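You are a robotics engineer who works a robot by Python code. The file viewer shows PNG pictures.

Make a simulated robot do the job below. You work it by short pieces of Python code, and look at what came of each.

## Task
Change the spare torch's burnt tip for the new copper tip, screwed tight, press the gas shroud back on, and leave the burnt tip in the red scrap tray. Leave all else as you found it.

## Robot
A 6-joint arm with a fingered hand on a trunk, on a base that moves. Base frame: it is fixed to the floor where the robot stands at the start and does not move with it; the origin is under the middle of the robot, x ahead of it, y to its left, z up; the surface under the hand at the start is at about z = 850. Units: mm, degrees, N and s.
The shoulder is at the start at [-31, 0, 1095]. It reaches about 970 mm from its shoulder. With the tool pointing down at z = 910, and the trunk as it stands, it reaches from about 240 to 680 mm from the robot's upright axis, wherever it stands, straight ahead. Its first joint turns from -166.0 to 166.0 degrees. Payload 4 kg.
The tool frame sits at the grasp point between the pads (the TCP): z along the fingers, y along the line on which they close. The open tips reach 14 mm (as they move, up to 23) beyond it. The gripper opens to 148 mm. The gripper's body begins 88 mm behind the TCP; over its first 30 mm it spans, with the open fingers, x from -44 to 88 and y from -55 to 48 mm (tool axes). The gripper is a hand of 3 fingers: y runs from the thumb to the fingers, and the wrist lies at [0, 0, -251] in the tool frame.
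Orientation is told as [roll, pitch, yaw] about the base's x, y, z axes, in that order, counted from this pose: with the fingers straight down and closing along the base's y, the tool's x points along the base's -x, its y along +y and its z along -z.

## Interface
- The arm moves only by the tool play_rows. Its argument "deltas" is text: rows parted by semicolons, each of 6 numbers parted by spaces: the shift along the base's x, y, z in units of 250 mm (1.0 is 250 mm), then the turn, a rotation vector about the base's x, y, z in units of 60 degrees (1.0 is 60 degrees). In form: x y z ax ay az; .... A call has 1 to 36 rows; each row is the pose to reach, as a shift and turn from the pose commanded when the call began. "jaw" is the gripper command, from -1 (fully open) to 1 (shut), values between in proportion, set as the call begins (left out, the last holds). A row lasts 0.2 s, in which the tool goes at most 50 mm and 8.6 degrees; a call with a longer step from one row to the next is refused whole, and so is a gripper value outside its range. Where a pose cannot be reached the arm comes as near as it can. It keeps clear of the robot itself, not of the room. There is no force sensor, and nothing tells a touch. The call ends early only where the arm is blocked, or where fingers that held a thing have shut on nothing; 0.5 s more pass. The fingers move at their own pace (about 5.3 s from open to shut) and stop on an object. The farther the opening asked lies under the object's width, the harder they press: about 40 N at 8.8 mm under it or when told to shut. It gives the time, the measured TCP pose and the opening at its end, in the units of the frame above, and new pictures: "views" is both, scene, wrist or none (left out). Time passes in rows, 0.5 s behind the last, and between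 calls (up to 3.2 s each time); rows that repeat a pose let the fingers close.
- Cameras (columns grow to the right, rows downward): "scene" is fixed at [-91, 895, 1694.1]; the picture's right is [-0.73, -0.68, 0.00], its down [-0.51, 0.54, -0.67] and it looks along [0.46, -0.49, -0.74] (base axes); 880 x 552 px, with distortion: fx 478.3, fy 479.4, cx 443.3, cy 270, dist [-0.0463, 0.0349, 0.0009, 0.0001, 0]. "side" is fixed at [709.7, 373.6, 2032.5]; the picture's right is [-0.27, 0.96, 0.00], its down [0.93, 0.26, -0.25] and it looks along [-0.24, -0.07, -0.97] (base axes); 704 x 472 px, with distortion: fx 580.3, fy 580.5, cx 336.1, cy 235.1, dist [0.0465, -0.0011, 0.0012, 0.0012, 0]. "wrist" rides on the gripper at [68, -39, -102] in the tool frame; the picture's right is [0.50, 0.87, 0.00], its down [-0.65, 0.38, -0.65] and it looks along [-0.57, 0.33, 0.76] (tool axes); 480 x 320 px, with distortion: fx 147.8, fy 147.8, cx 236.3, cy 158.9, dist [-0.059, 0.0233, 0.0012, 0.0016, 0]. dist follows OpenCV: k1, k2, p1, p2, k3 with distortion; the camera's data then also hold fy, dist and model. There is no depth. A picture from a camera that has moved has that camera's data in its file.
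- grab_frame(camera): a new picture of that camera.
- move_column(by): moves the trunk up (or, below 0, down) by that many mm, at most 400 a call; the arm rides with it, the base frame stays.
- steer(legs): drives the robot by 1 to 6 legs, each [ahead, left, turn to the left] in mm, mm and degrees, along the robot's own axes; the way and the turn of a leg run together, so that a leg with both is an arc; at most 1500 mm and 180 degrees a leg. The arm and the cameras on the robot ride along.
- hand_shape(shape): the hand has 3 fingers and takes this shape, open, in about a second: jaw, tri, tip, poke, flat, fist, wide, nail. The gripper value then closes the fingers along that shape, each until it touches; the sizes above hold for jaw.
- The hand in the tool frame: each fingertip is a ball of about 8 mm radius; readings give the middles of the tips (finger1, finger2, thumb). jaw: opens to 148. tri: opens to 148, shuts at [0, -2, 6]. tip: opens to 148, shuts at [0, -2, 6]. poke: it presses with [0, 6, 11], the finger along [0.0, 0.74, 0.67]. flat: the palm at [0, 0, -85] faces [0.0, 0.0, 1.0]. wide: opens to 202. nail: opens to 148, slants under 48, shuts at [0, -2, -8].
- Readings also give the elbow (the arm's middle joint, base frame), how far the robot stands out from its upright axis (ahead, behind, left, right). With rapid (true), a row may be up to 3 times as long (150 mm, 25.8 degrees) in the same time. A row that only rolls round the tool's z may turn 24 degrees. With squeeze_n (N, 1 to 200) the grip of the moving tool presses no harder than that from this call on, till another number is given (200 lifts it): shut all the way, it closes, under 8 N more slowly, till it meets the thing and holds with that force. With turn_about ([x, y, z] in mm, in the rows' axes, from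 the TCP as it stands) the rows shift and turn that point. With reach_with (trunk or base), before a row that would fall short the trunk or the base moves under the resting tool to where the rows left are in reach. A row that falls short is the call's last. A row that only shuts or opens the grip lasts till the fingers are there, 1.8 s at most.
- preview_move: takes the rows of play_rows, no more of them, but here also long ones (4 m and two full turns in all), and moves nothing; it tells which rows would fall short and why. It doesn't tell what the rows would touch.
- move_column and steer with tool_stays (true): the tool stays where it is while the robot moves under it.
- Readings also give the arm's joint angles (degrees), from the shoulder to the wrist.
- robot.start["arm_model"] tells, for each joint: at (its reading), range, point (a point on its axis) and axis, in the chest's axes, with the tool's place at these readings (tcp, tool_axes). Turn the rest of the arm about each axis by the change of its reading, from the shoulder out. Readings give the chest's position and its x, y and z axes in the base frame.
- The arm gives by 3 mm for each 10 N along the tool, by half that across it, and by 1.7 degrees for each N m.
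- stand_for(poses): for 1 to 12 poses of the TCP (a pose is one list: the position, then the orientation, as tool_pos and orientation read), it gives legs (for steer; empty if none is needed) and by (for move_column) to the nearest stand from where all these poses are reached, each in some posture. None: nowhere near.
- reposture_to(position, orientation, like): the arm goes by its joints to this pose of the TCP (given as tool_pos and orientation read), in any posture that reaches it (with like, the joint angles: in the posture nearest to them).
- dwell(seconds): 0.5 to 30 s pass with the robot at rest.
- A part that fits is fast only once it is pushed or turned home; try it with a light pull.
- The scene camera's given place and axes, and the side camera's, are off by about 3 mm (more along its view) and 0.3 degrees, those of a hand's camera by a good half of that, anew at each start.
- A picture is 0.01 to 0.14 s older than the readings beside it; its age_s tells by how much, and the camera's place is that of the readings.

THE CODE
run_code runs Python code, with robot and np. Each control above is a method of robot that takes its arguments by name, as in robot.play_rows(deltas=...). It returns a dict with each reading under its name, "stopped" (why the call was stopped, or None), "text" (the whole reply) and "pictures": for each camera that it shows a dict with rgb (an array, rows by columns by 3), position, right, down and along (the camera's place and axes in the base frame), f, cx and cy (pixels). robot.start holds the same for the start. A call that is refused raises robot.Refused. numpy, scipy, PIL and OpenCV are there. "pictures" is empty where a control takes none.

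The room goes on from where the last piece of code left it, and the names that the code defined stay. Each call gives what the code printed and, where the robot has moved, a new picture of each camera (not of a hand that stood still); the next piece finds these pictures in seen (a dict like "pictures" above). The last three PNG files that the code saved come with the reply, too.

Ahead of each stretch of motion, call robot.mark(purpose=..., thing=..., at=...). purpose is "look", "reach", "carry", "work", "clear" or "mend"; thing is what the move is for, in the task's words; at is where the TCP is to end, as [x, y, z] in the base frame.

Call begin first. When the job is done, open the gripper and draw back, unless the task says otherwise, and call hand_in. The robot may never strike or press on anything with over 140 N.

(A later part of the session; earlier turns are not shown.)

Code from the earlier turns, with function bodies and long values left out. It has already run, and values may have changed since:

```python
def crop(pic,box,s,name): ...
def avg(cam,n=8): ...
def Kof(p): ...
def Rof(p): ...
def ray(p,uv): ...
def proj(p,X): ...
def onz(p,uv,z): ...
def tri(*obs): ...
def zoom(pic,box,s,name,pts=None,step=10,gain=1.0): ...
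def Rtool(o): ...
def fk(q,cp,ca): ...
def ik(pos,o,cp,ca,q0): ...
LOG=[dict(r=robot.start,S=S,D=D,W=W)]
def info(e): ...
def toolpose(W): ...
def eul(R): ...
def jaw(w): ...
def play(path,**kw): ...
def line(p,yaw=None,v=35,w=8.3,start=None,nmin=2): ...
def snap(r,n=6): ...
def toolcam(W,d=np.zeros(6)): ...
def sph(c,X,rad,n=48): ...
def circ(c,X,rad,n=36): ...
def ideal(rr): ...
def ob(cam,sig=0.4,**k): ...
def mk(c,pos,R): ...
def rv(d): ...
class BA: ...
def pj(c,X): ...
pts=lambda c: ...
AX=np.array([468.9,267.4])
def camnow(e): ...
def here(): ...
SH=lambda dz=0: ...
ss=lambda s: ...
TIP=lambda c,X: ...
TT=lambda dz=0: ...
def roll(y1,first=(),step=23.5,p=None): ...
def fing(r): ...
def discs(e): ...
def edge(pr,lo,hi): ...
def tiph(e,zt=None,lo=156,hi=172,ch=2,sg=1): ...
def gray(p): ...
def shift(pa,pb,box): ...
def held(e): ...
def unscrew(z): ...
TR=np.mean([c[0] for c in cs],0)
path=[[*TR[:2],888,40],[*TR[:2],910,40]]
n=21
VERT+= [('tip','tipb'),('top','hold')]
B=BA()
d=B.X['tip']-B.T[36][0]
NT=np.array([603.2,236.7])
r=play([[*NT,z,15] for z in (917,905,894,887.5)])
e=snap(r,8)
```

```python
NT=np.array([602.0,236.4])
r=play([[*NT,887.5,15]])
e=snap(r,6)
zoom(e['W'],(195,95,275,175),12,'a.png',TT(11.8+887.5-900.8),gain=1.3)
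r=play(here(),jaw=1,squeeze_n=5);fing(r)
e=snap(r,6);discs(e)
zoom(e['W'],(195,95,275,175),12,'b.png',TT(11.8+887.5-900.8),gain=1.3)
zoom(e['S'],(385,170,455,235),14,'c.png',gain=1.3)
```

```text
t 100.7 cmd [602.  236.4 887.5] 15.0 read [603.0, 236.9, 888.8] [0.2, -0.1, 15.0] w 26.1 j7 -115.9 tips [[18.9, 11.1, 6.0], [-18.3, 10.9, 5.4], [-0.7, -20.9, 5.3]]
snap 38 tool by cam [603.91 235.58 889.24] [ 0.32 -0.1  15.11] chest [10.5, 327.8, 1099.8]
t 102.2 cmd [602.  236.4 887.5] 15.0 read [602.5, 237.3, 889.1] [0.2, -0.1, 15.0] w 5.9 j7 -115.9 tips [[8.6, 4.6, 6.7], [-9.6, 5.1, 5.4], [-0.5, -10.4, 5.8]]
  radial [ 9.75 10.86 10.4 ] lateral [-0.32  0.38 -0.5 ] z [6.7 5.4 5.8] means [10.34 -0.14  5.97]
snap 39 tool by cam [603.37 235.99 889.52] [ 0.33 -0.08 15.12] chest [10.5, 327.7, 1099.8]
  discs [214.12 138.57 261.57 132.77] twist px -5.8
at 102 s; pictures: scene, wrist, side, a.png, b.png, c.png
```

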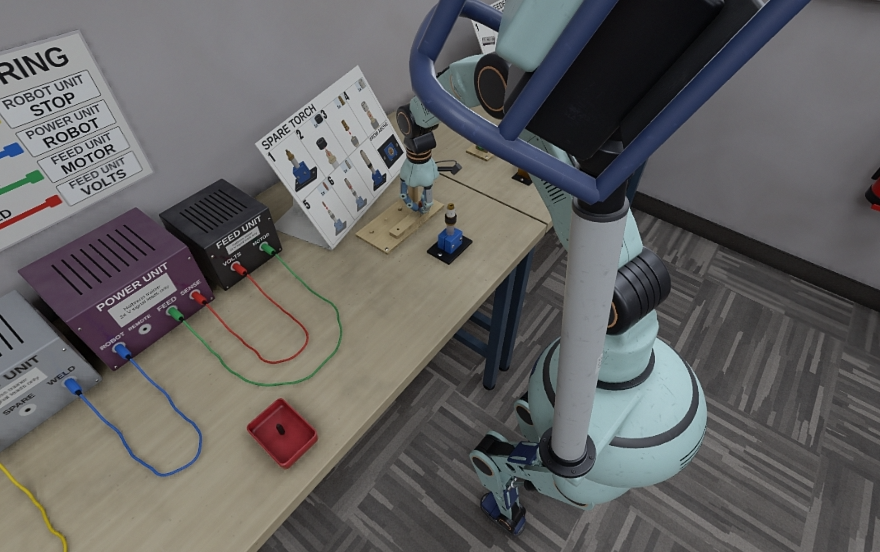

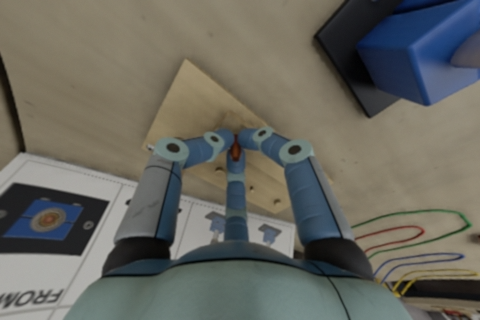

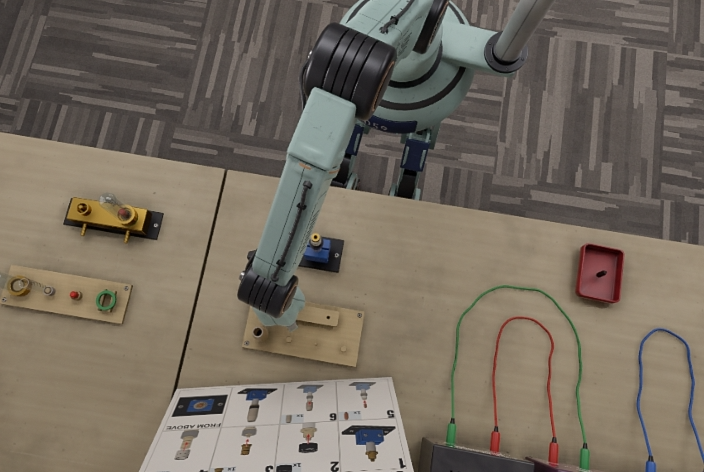

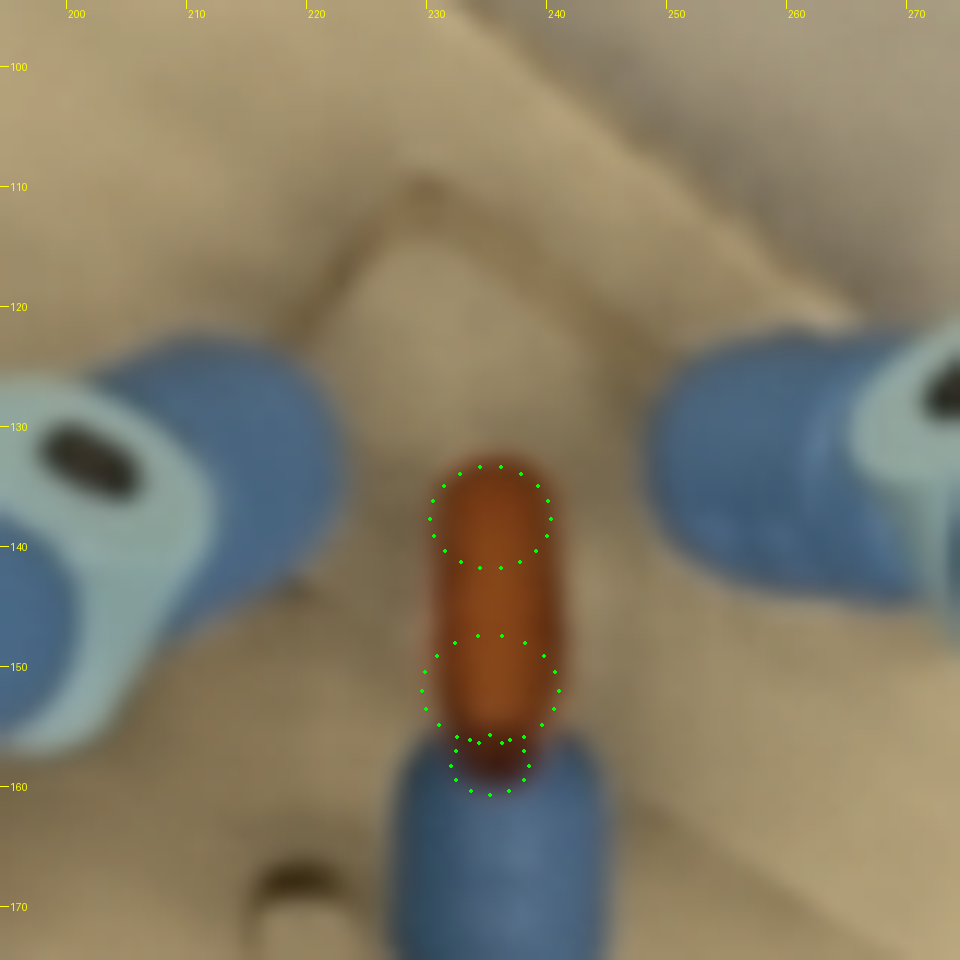

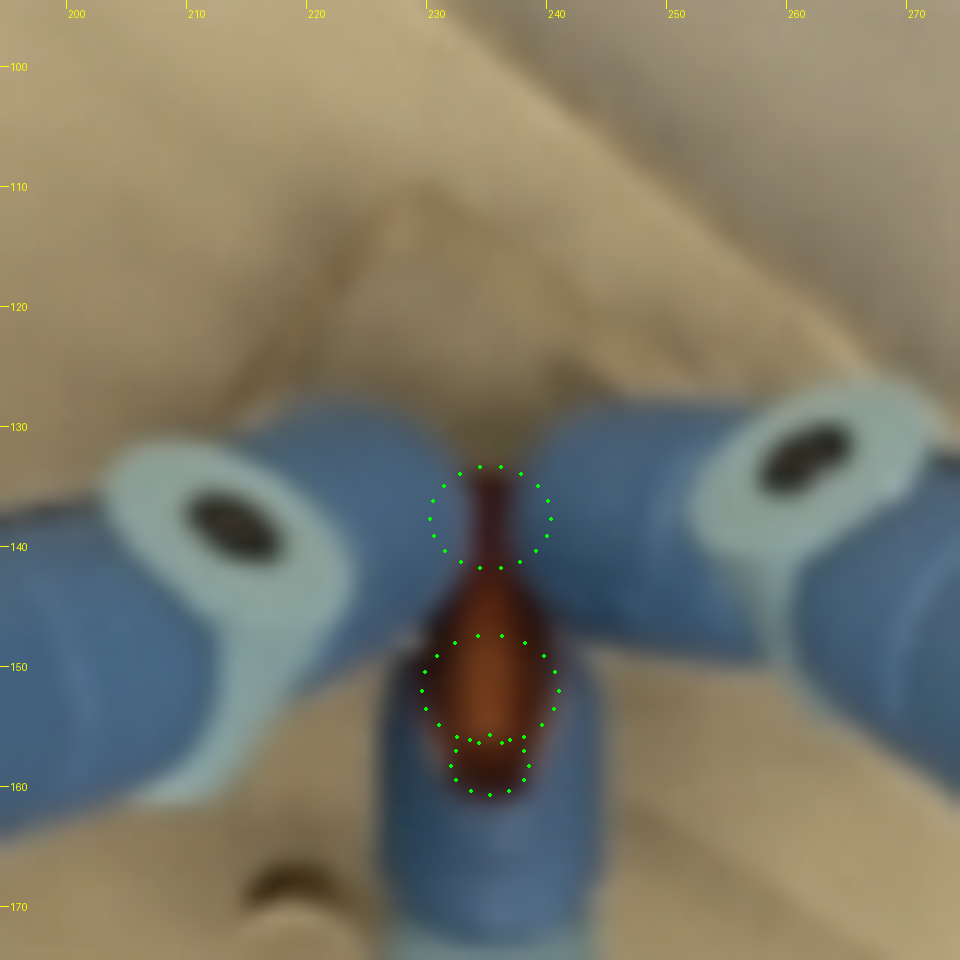

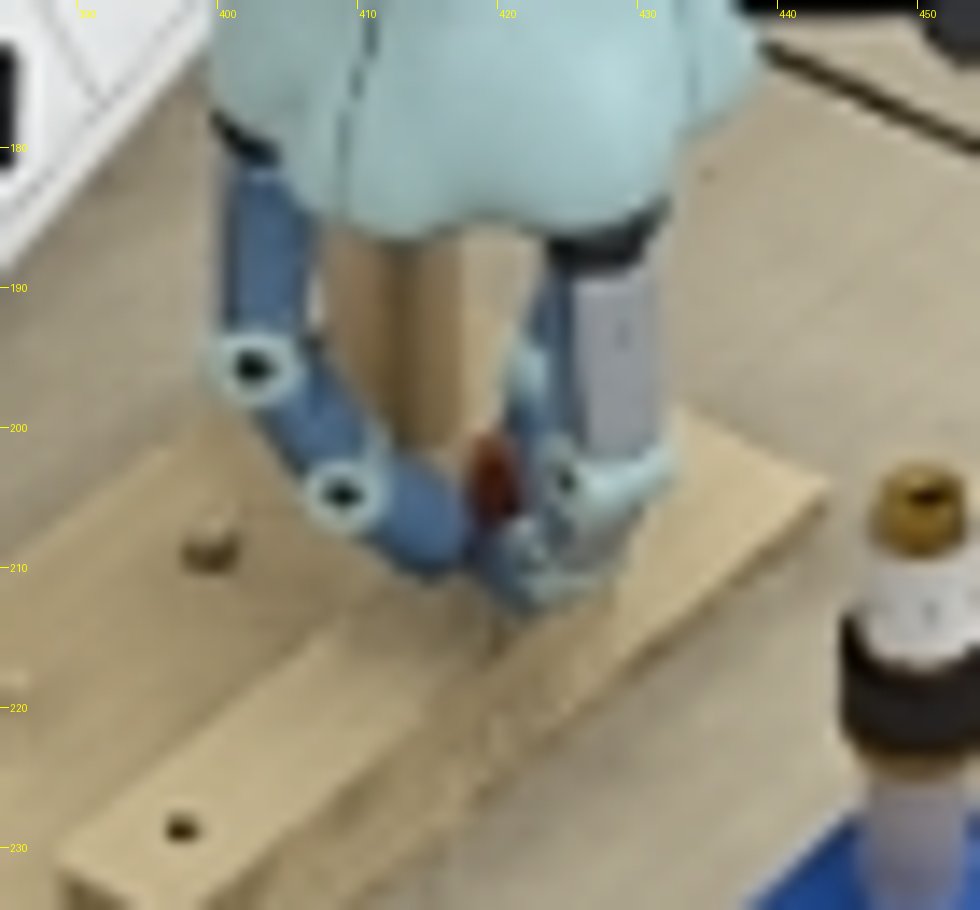

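```python
robot.mark(purpose="carry",thing="new copper tip",at=[*AX,1006])
path=[[*NT,z,15] for z in (891,897,907,927,955)]
n=9
for i in range(1,n+1):
    s=i/n
    xy=NT+(AX-NT)*ss(s)
    z=955+(1036-955)*np.sin(min(s/.55,1)*np.pi/2)-6*ss((s-.7)/.3)
    path.append([*xy,z,15+51*s])
path+=[[*AX,1024,66],[*AX,1020,66]]
r=play(path);fing(r)
e=snap(r,12);discs(e)
zoom(e['W'],(205,100,265,170),15,'a.png',np.vstack([TT(-2.3),circ(B.C['T'],[0,0,1020.5-986],3.2,16),circ(B.C['T'],[0,0,1020.5-986],7,24)]),gain=1.7)
zoom(LOG[34]['W'],(205,100,265,170),15,'b.png',np.vstack([TT(-2.3),circ(B.C['T'],[0,0,1012.5-986],3.2,16),circ(B.C['T'],[0,0,1012.5-986],7,24)]),gain=1.7)
zoom(e['S'],(425,175,480,230),18,'c.png',gain=1.5)
print('old tip top in tray',tri((B.C['S'],(277.5,425)),(B.C['D'],(604.3,272))))
```

```text
t 105.9 cmd [ 468.9  267.4 1020. ] 66.0 read [469.6, 266.6, 1020.0] [-0.1, 0.0, 65.9] w 6.6 j7 -165.4 tips [[8.6, 4.6, 6.7], [-9.4, 6.3, 5.6], [-0.5, -10.4, 5.8]]
  radial [ 9.75 11.29 10.4 ] lateral [-0.32 -0.76 -0.5 ] z [6.7 5.6 5.8] means [10.48 -0.52  6.03]
snap 40 tool by cam [ 469.54  266.97 1019.94] [ 0.   -0.04 66.13] chest [10.5, 327.8, 1099.8]
  discs [213.94 138.45 262.23 132.63] twist px -5.82
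old tip top in tray (array([363.5, 828.9, 890. ]), [np.float64(0.3), np.float64(0.3)])
at 106 s; pictures: scene, wrist, side, a.png, b.png, c.png
```

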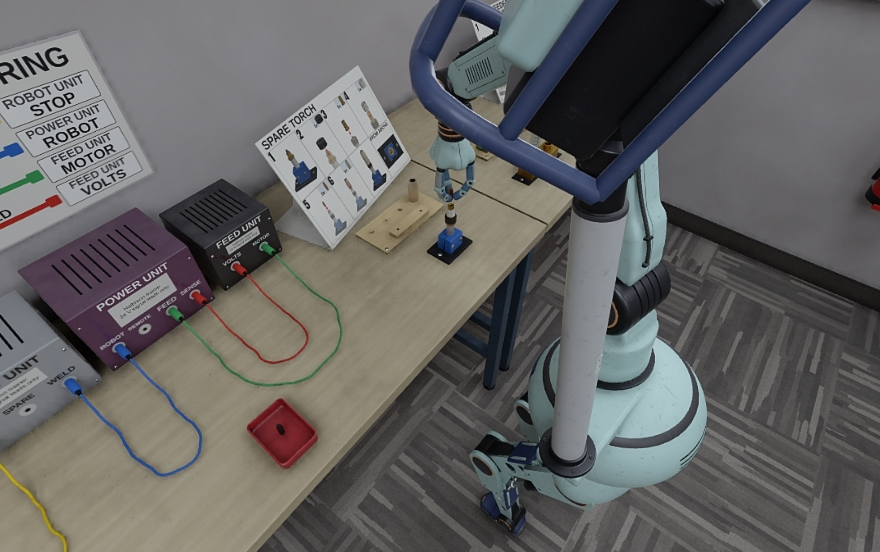

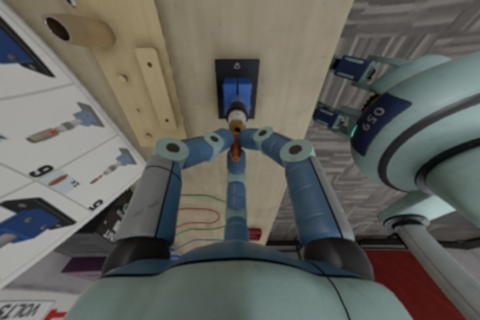

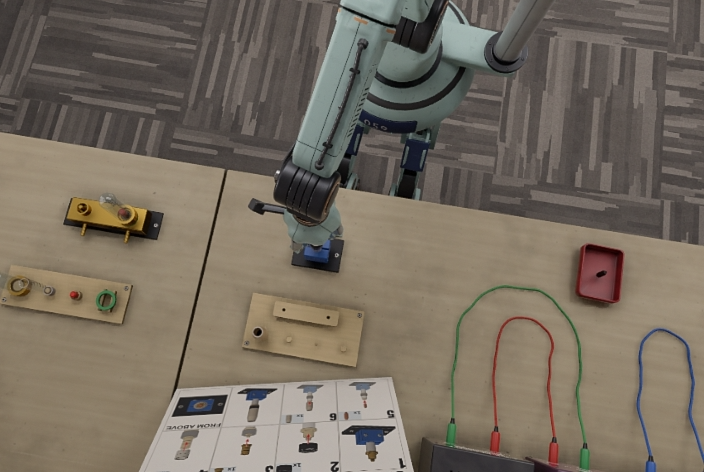

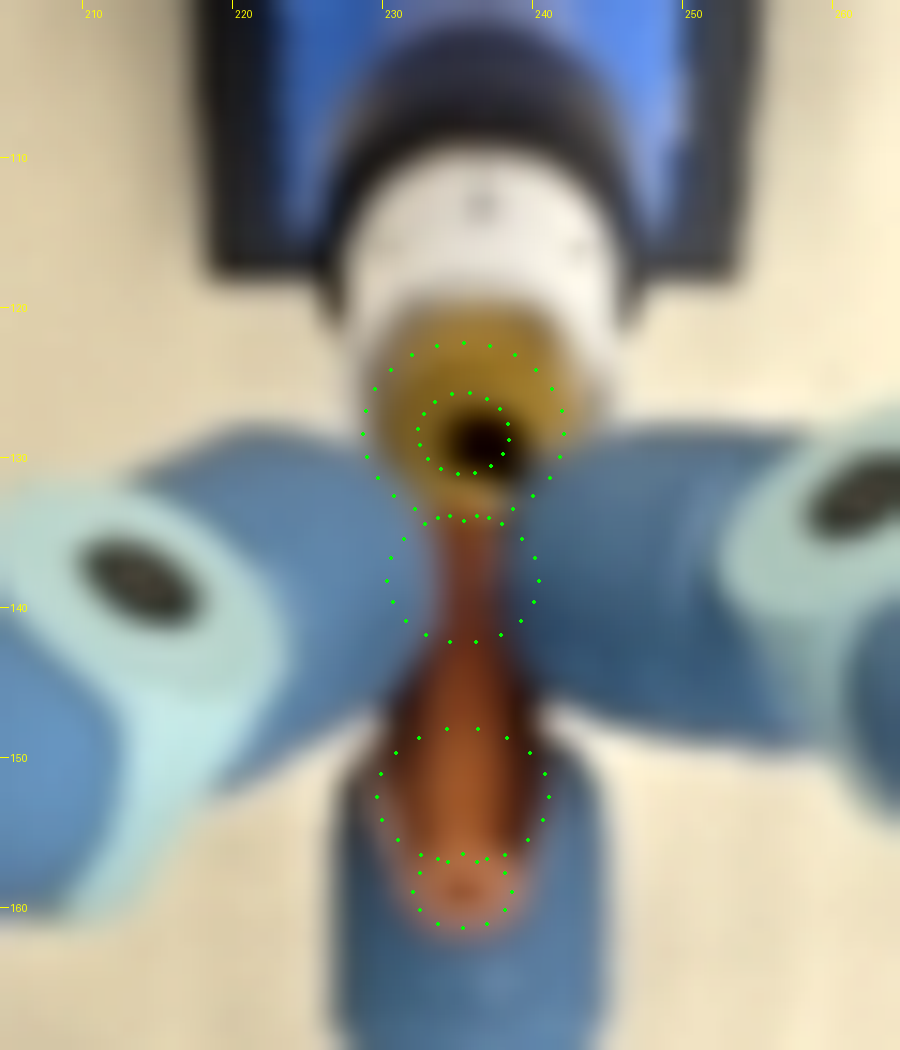

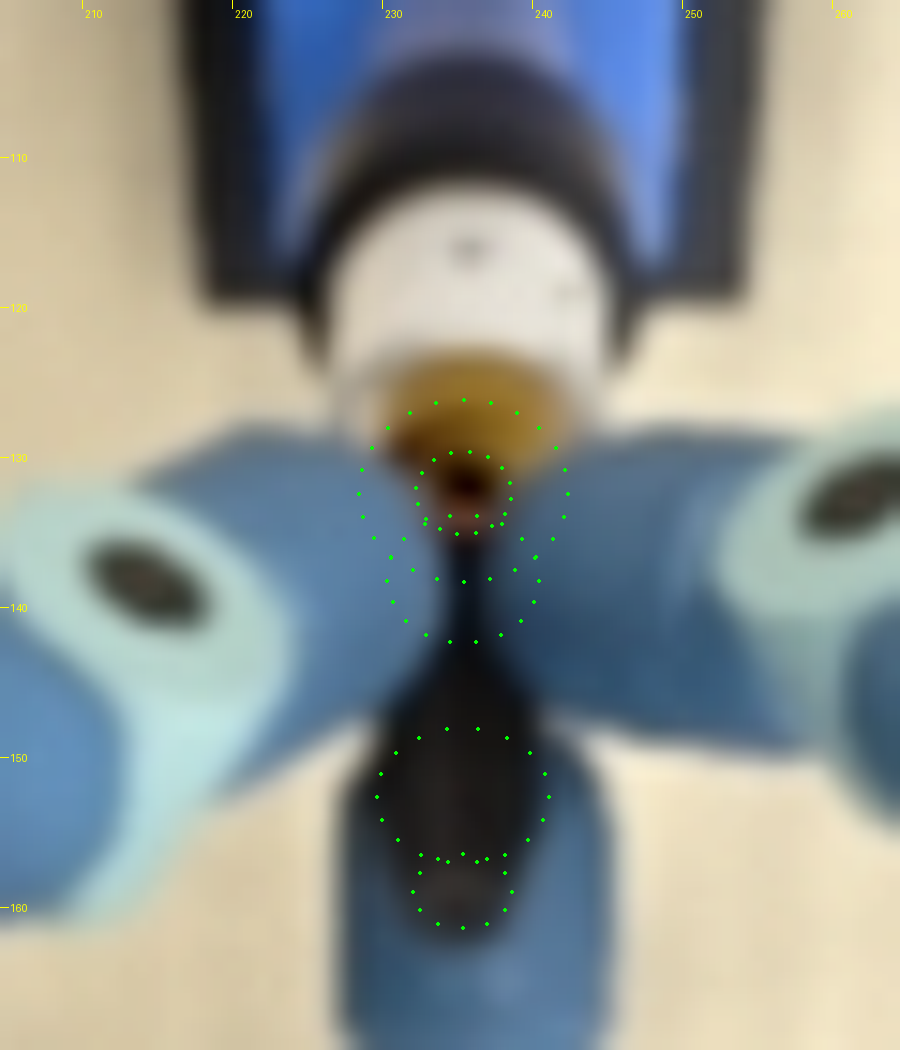

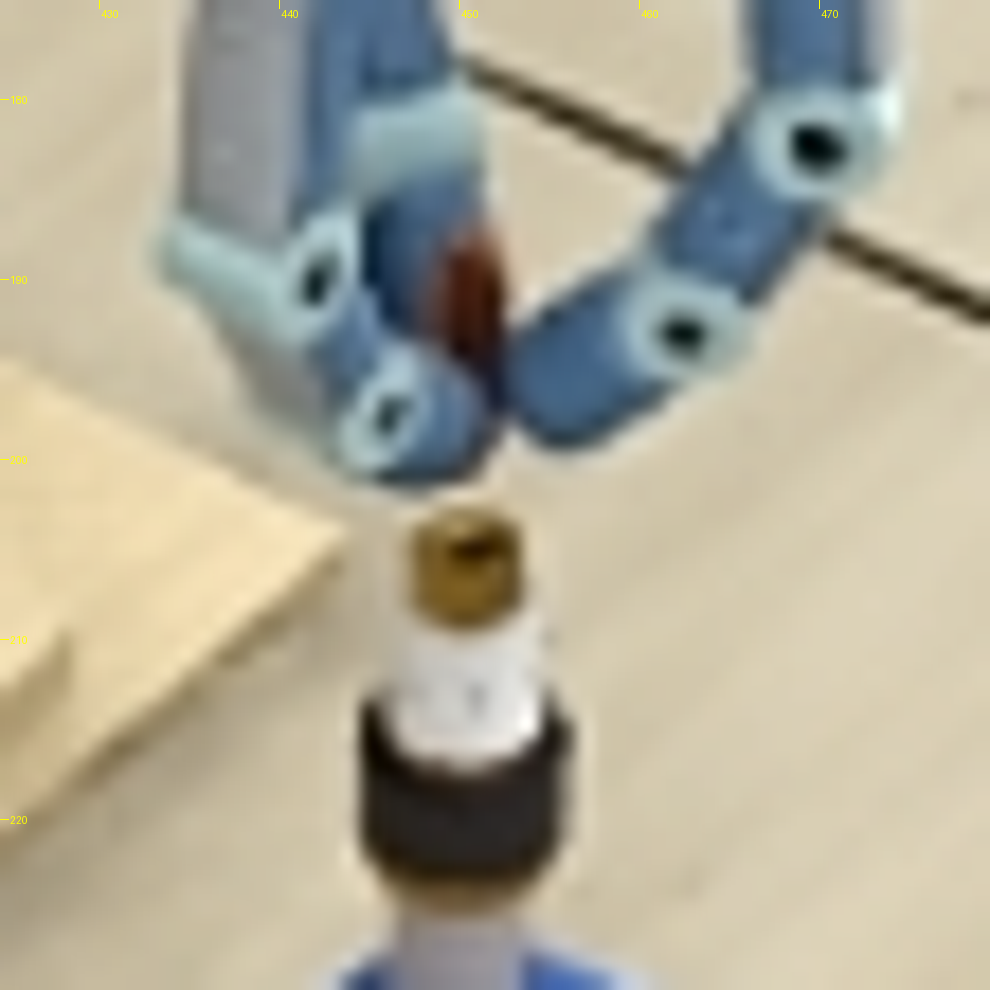

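```python
A2=np.array([468.0,267.6])
r=play([[*A2,1015,66],[*A2,1011.5,66]]);fing(r)
e=snap(r,12);discs(e)
HO=lambda z:np.vstack([TT(-2.3),circ(B.C['T'],[0,0,z-986],3.2,16),circ(B.C['T'],[0,0,z-959],9.8,24)])
zoom(e['W'],(205,100,265,170),15,'a.png',HO(1012),gain=1.7)
print('wrist shift of torch vs old-tip pose',shift(LOG[34]['W'],e['W'],(222,103,250,122)))
print('scene shift of hand',shift(LOG[34]['S'],e['S'],(428,150,478,178)))
zoom(e['S'],(425,175,480,230),18,'c.png',gain=1.5)
```

```text
t 106.7 cmd [ 468.   267.6 1011.5] 66.0 read [468.0, 267.4, 1010.9] [-0.1, 0.0, 65.9] w 6.4 j7 -165.3 tips [[8.6, 4.6, 6.7], [-10.8, 5.9, 6.1], [-0.5, -10.4, 5.8]]
  radial [ 9.75 12.3  10.4 ] lateral [-0.32  0.29 -0.5 ] z [6.7 6.1 5.8] means [10.82 -0.18  6.2 ]
snap 41 tool by cam [ 467.15  266.77 1011.16] [-0.03  0.01 66.07] chest [10.5, 327.8, 1099.8]
  discs [213.87 138.41 261.86 132.72] twist px -5.69
wrist shift of torch vs old-tip pose [-0.87 -0.35]
scene shift of hand [0.27 0.41]
at 107 s; pictures: scene, wrist, side, a.png, c.png
```

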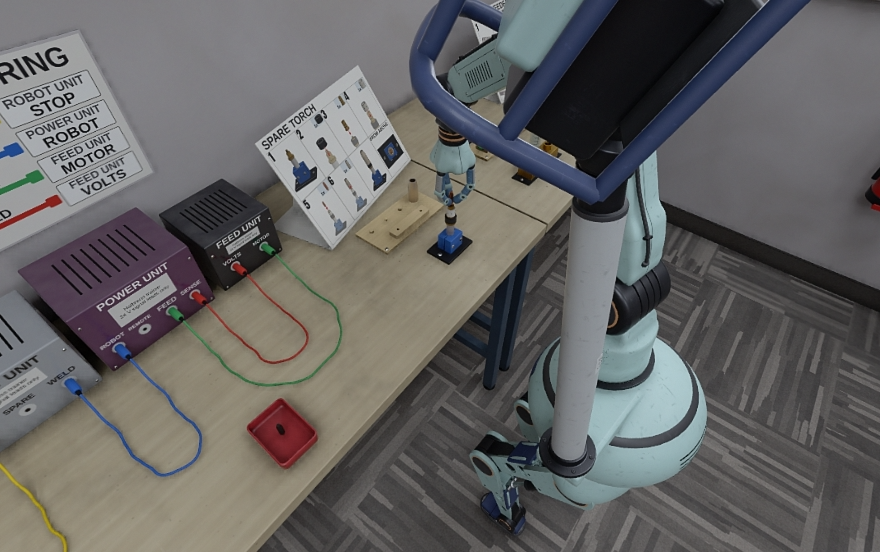

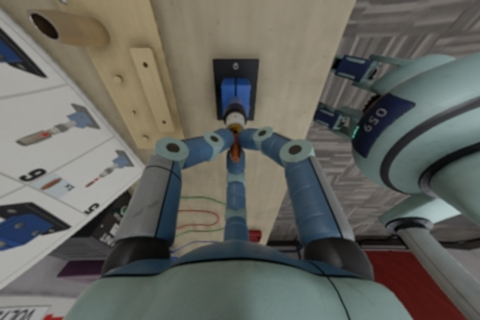

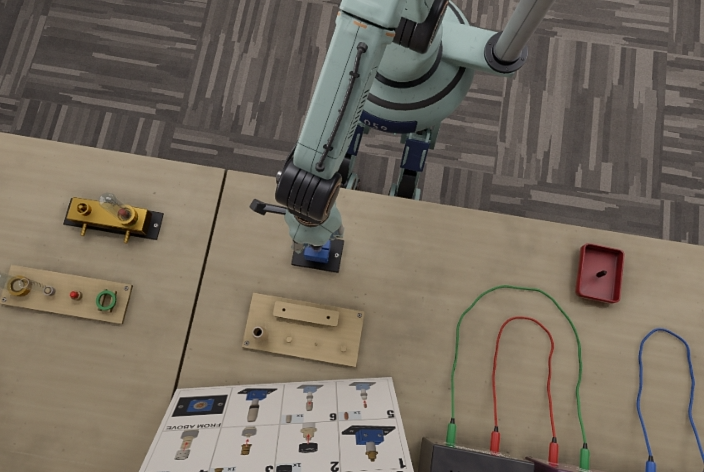

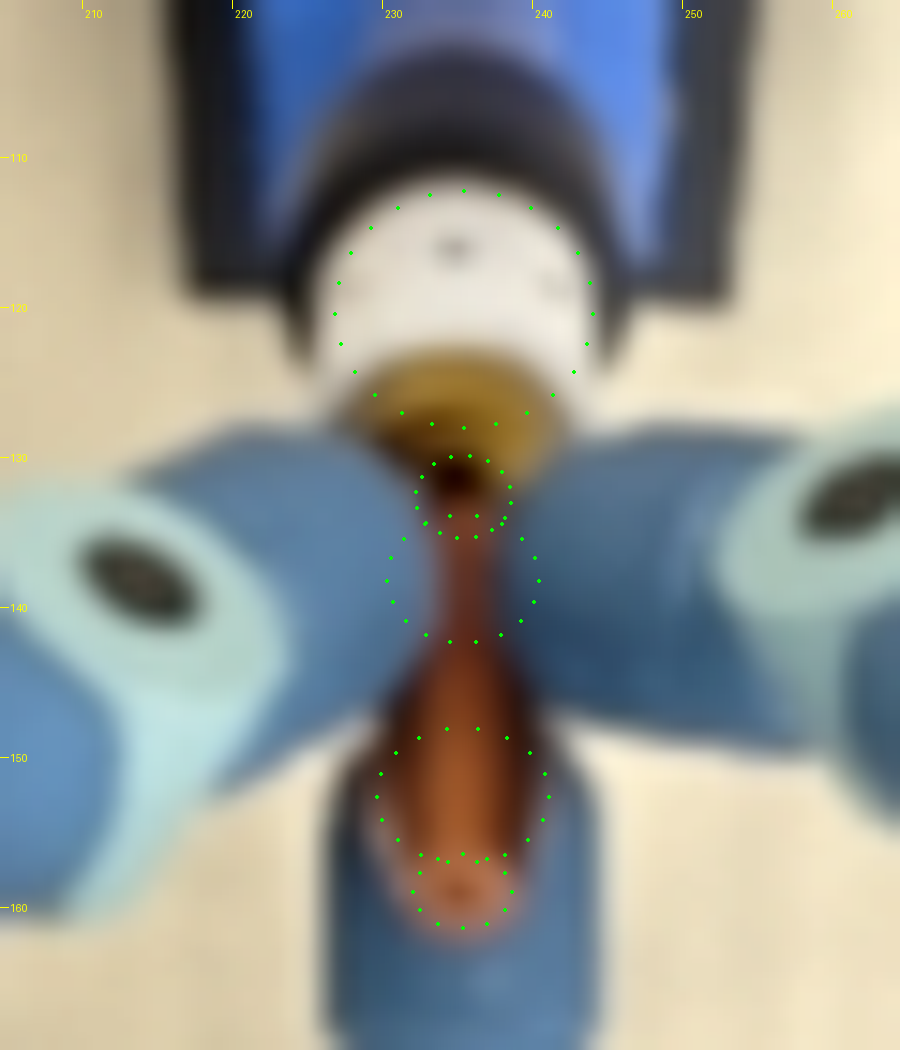

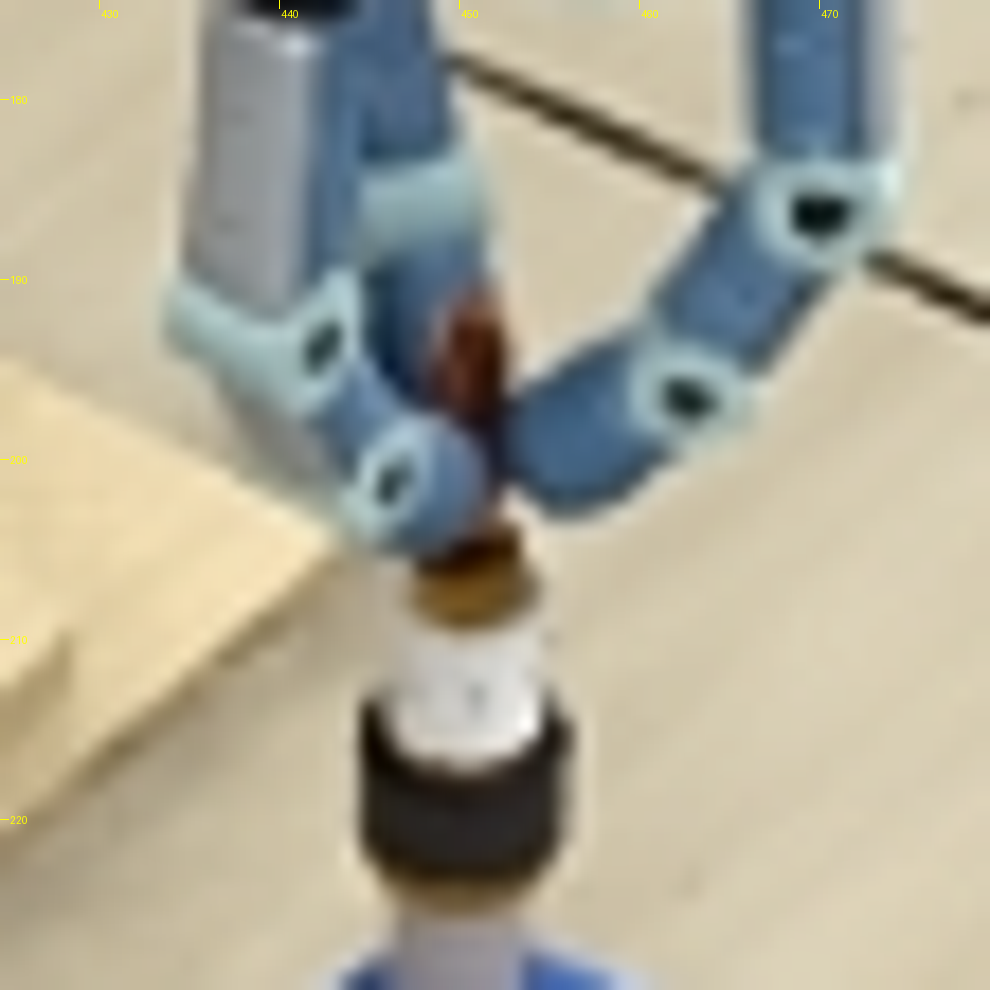

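```python
A2=np.array([468.6,267.2])
r=play([[*A2,z,66] for z in (1010.5,1009,1007.5,1006.2,1005.2)]);fing(r)
e=snap(r,10);discs(e);held(e)
def tipc(e,zt=None,lo=156):
    e2=dict(e);W_=dict(e['W']);a=W_['rgb'].astype(float);a[...,2]=a[...,2]-a[...,0];W_['rgb']=a;e2['W']=W_;tiph(e2,zt,lo=lo)
tipc(LOG[41]);tipc(e)
zoom(e['W'],(205,100,265,170),15,'a.png',HO(1005.7),gain=1.7)
zoom(e['S'],(425,175,480,230),18,'c.png',gain=1.5)
```

```text
t 108.2 cmd [ 468.6  267.2 1005.2] 66.0 read [467.2, 266.9, 1005.8] [-0.2, -0.1, 65.9] w 6.2 j7 -165.6 tips [[8.6, 4.6, 6.7], [-10.3, 5.8, 6.0], [-0.5, -10.4, 5.8]]
  radial [ 9.75 11.82 10.4 ] lateral [-0.32  0.13 -0.5 ] z [6.7 6.  5.8] means [10.66 -0.23  6.17]
snap 42 tool by cam [ 468.65  266.67 1007.45] [-0.16 -0.05 66.11] chest [10.5, 328.0, 1099.8]
  discs [214.11 138.51 261.56 132.94] twist px -5.57
  cmd dz -1.8 scene dz -0.01
  v 111.75 161.76 axis off -1.06 tip top z 1027.22
  v 114.37 162.66 axis off -0.84 tip top z 1021.73
at 108 s; pictures: scene, wrist, side, a.png, c.png
```

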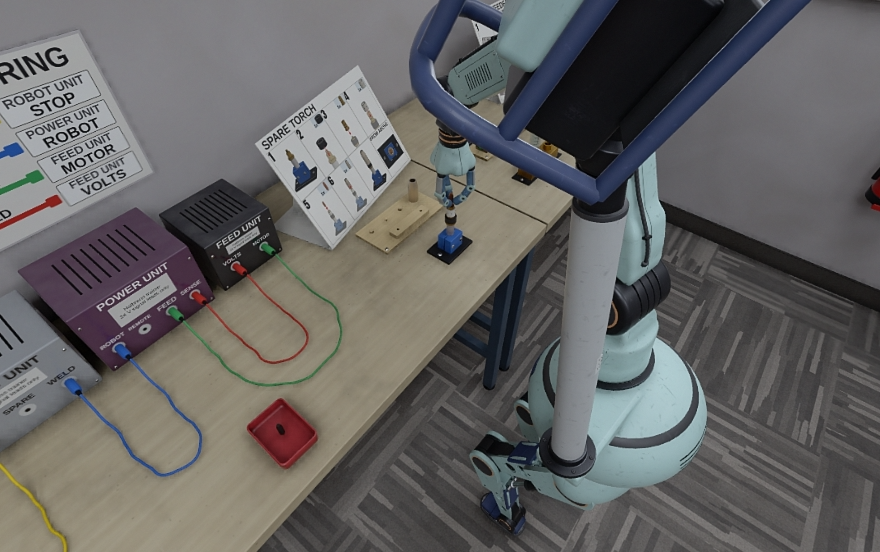

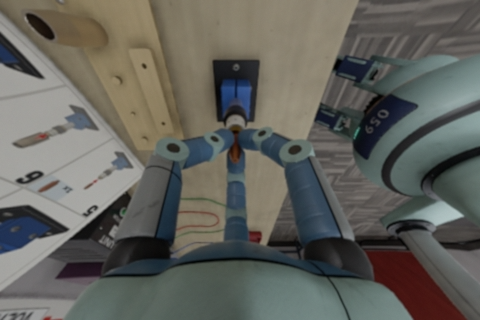

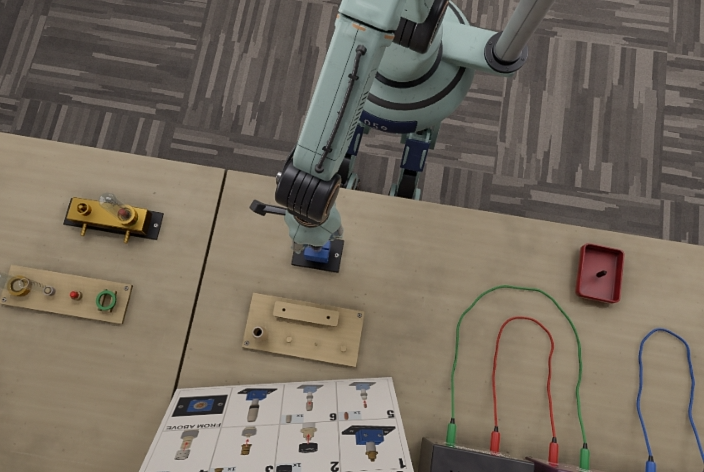

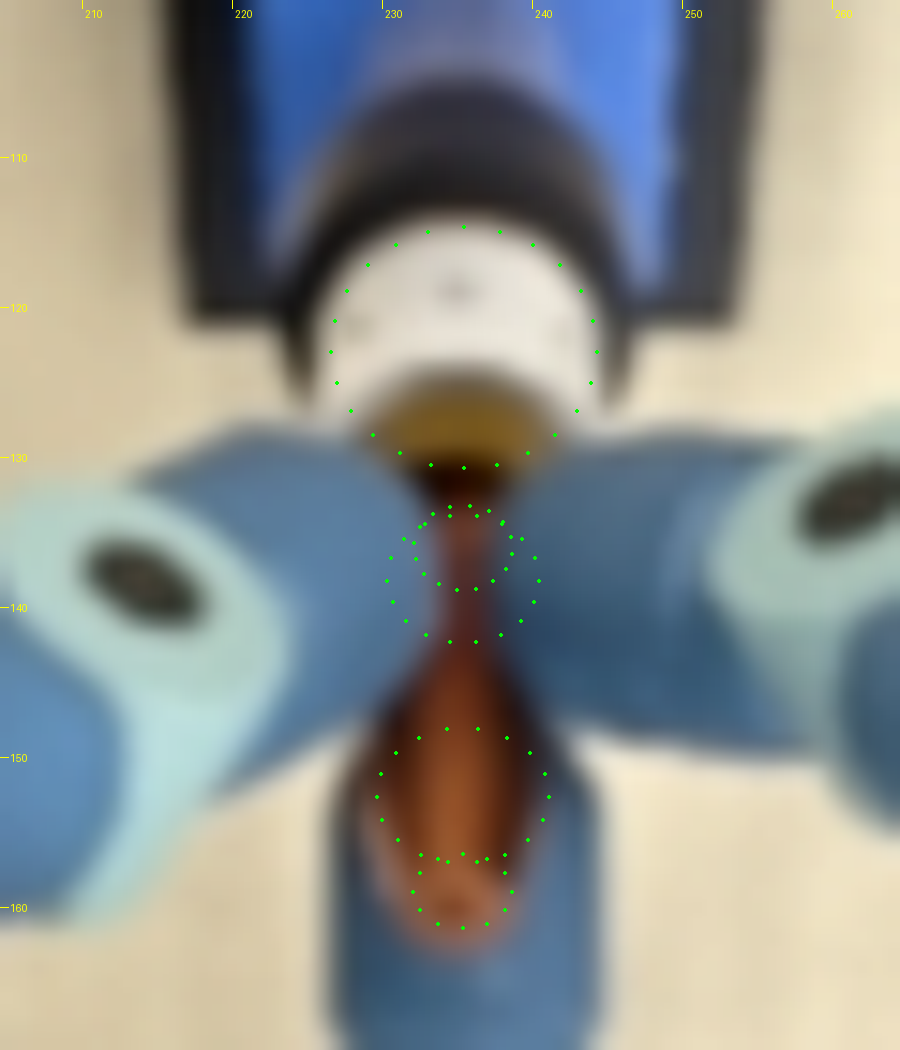

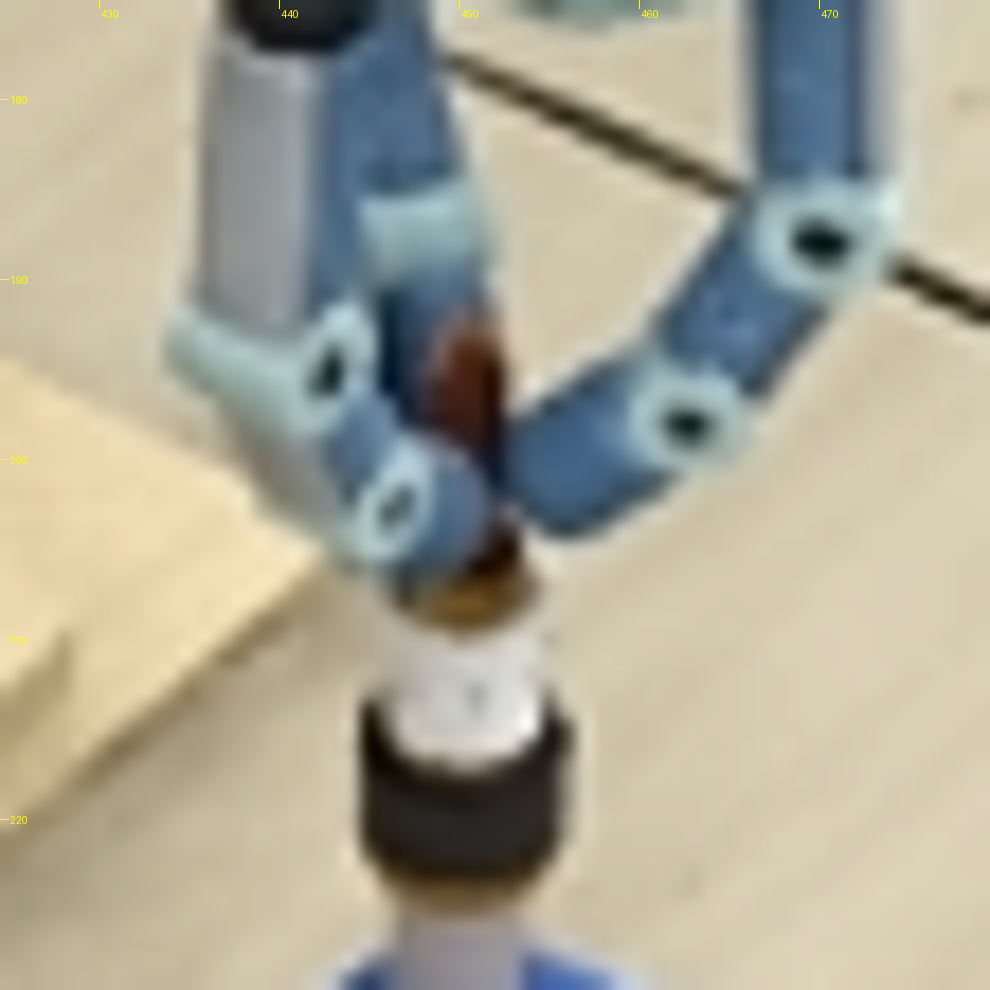

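```python
robot.mark(purpose="work",thing="new copper tip",at=[*A2,1005])
r=play(roll(-78,first=(6,10),step=16));fing(r)
e=snap(r,10);discs(e);tipc(e)
zoom(e['W'],(205,100,265,170),15,'a.png',HO(1005.7),gain=1.7)
zoom(e['S'],(425,175,480,230),18,'c.png',gain=1.5)
```

```text
t 110.7 cmd [ 468.6  267.2 1005.2] -78.0 read [467.2, 267.2, 1006.4] [-0.1, 0.0, -78.1] w 6.7 j7 -21.3 tips [[10.0, 5.1, 6.6], [-9.4, 6.7, 6.0], [-0.2, -10.4, 5.0]]
  radial [11.21 11.49 10.4 ] lateral [-0.58 -1.1  -0.2 ] z [6.6 6.  5. ] means [11.03 -0.63  5.87]
snap 43 tool by cam [ 467.7   266.35 1006.67] [ -0.11   0.05 -77.99] chest [10.2, 328.0, 1099.8]
  discs [214.45 138.85 262.75 131.88] twist px -6.96
  v 113.95 162.04 axis off -1.31 tip top z 1021.53
at 111 s; pictures: scene, wrist, side, a.png, c.png
```

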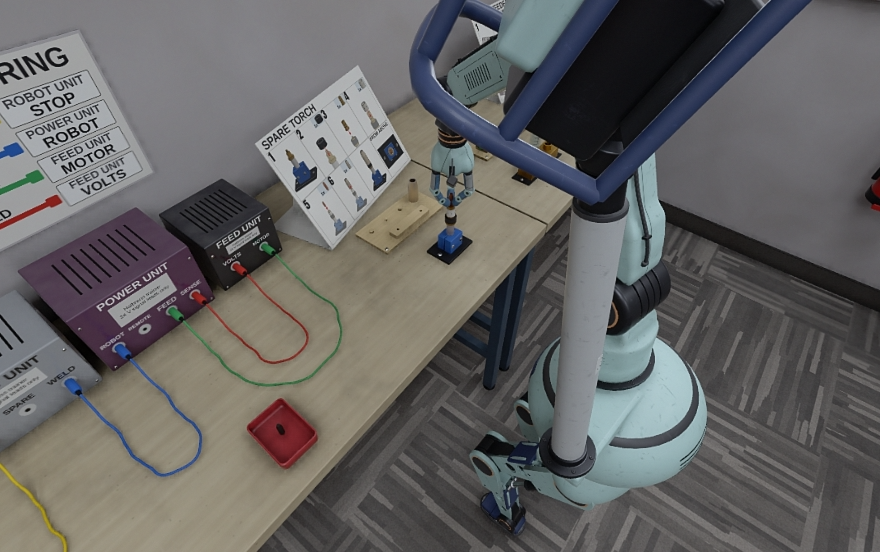

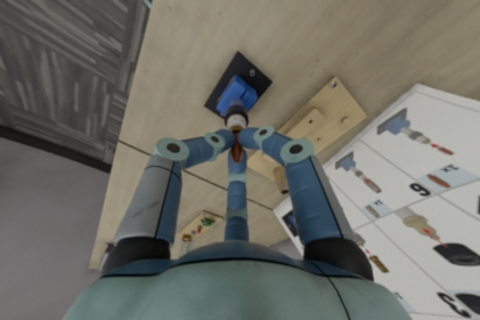

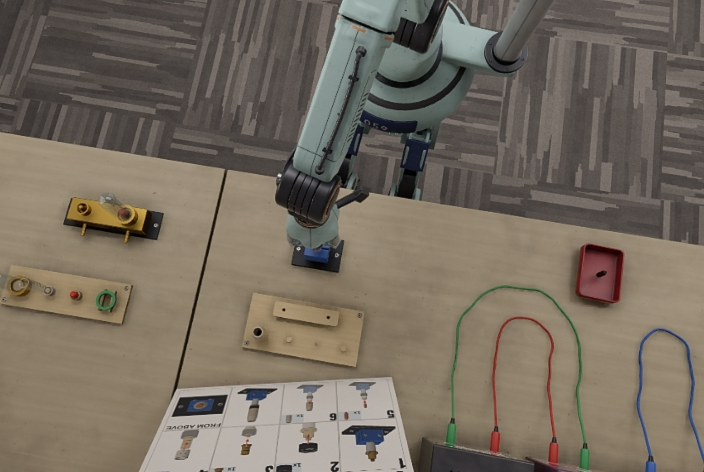

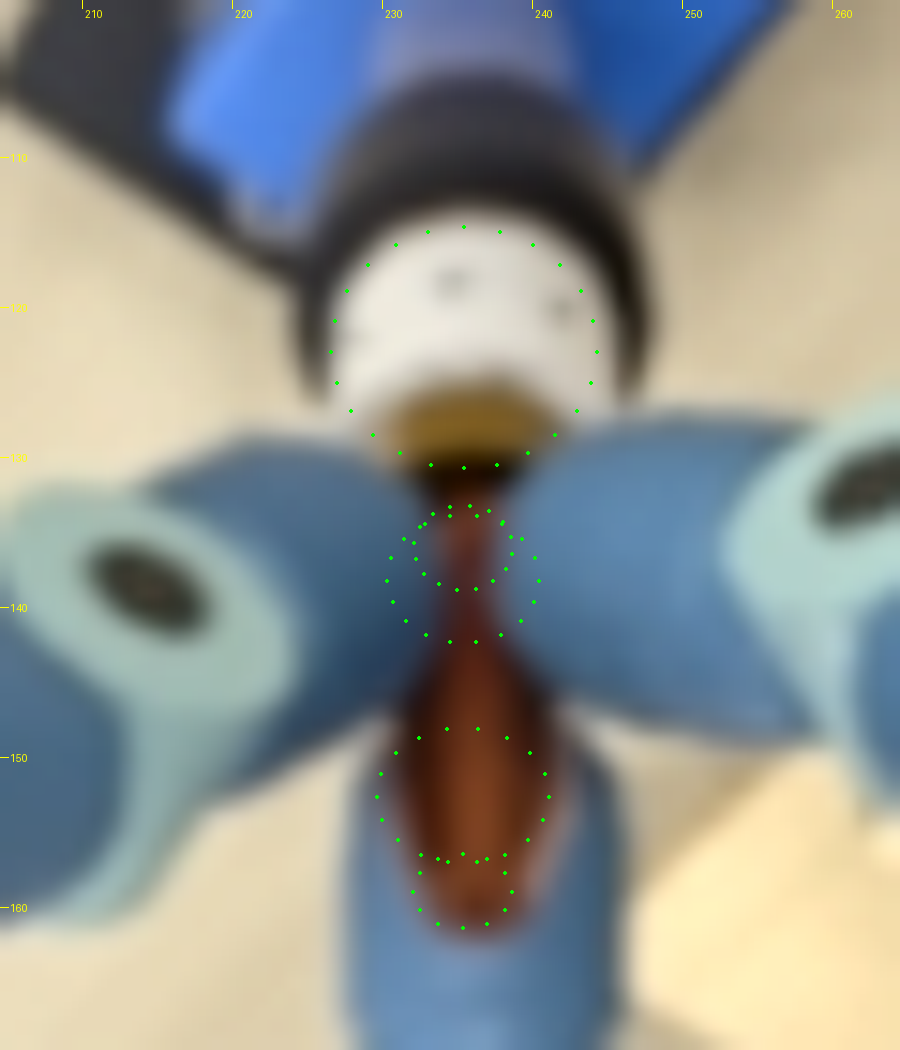

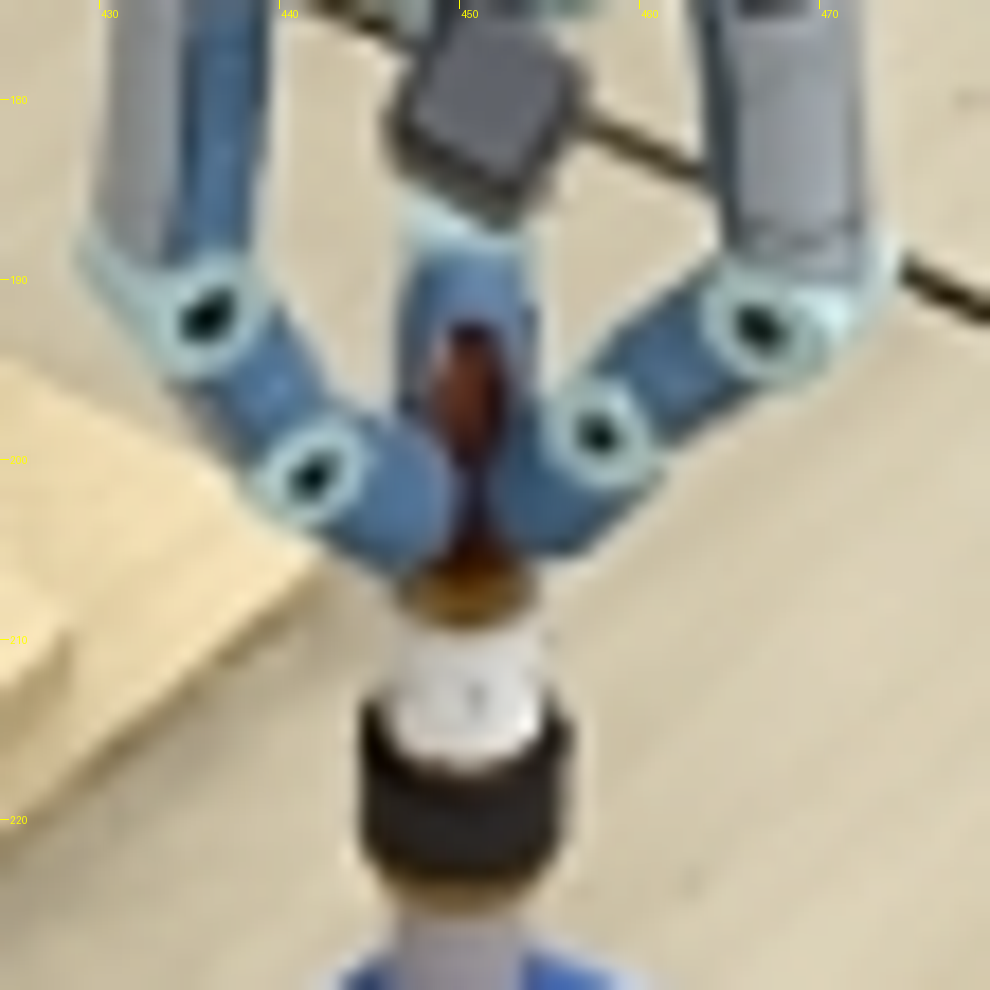

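```python
A3=np.array([468.9,267.5])
r=play(roll(-248,first=(8,),step=21,p=[*A3,1004.8])+[[*A3,1007.4,-256],[*A3,1010,-264]]);fing(r)
e=snap(r,10);discs(e);tipc(e,lo=154)
zoom(e['W'],(205,100,265,170),15,'a.png',HO(1009),gain=1.7)
```

```text
t 113.3 cmd [ 468.9  267.5 1010. ] -264.0 read [468.8, 265.3, 1007.8] [0.0, -0.2, 96.1] w 5.9 j7 164.3 tips [[8.6, 5.0, 6.1], [-9.8, 5.7, 5.5], [-0.6, -10.8, 6.1]]
  radial [ 9.95 11.34 10.8 ] lateral [ 0.03 -0.04 -0.6 ] z [6.1 5.5 6.1] means [10.69 -0.2   5.9 ]
snap 44 tool by cam [ 469.68  267.82 1009.02] [ 0.1  -0.13 96.28] chest [10.7, 327.7, 1099.8]
  discs [213.85 138.29 261.95 132.79] twist px -5.5
  v 113.58 161.12 axis off 0.39 tip top z 1023.34
at 113 s; pictures: scene, wrist, side, a.png
```

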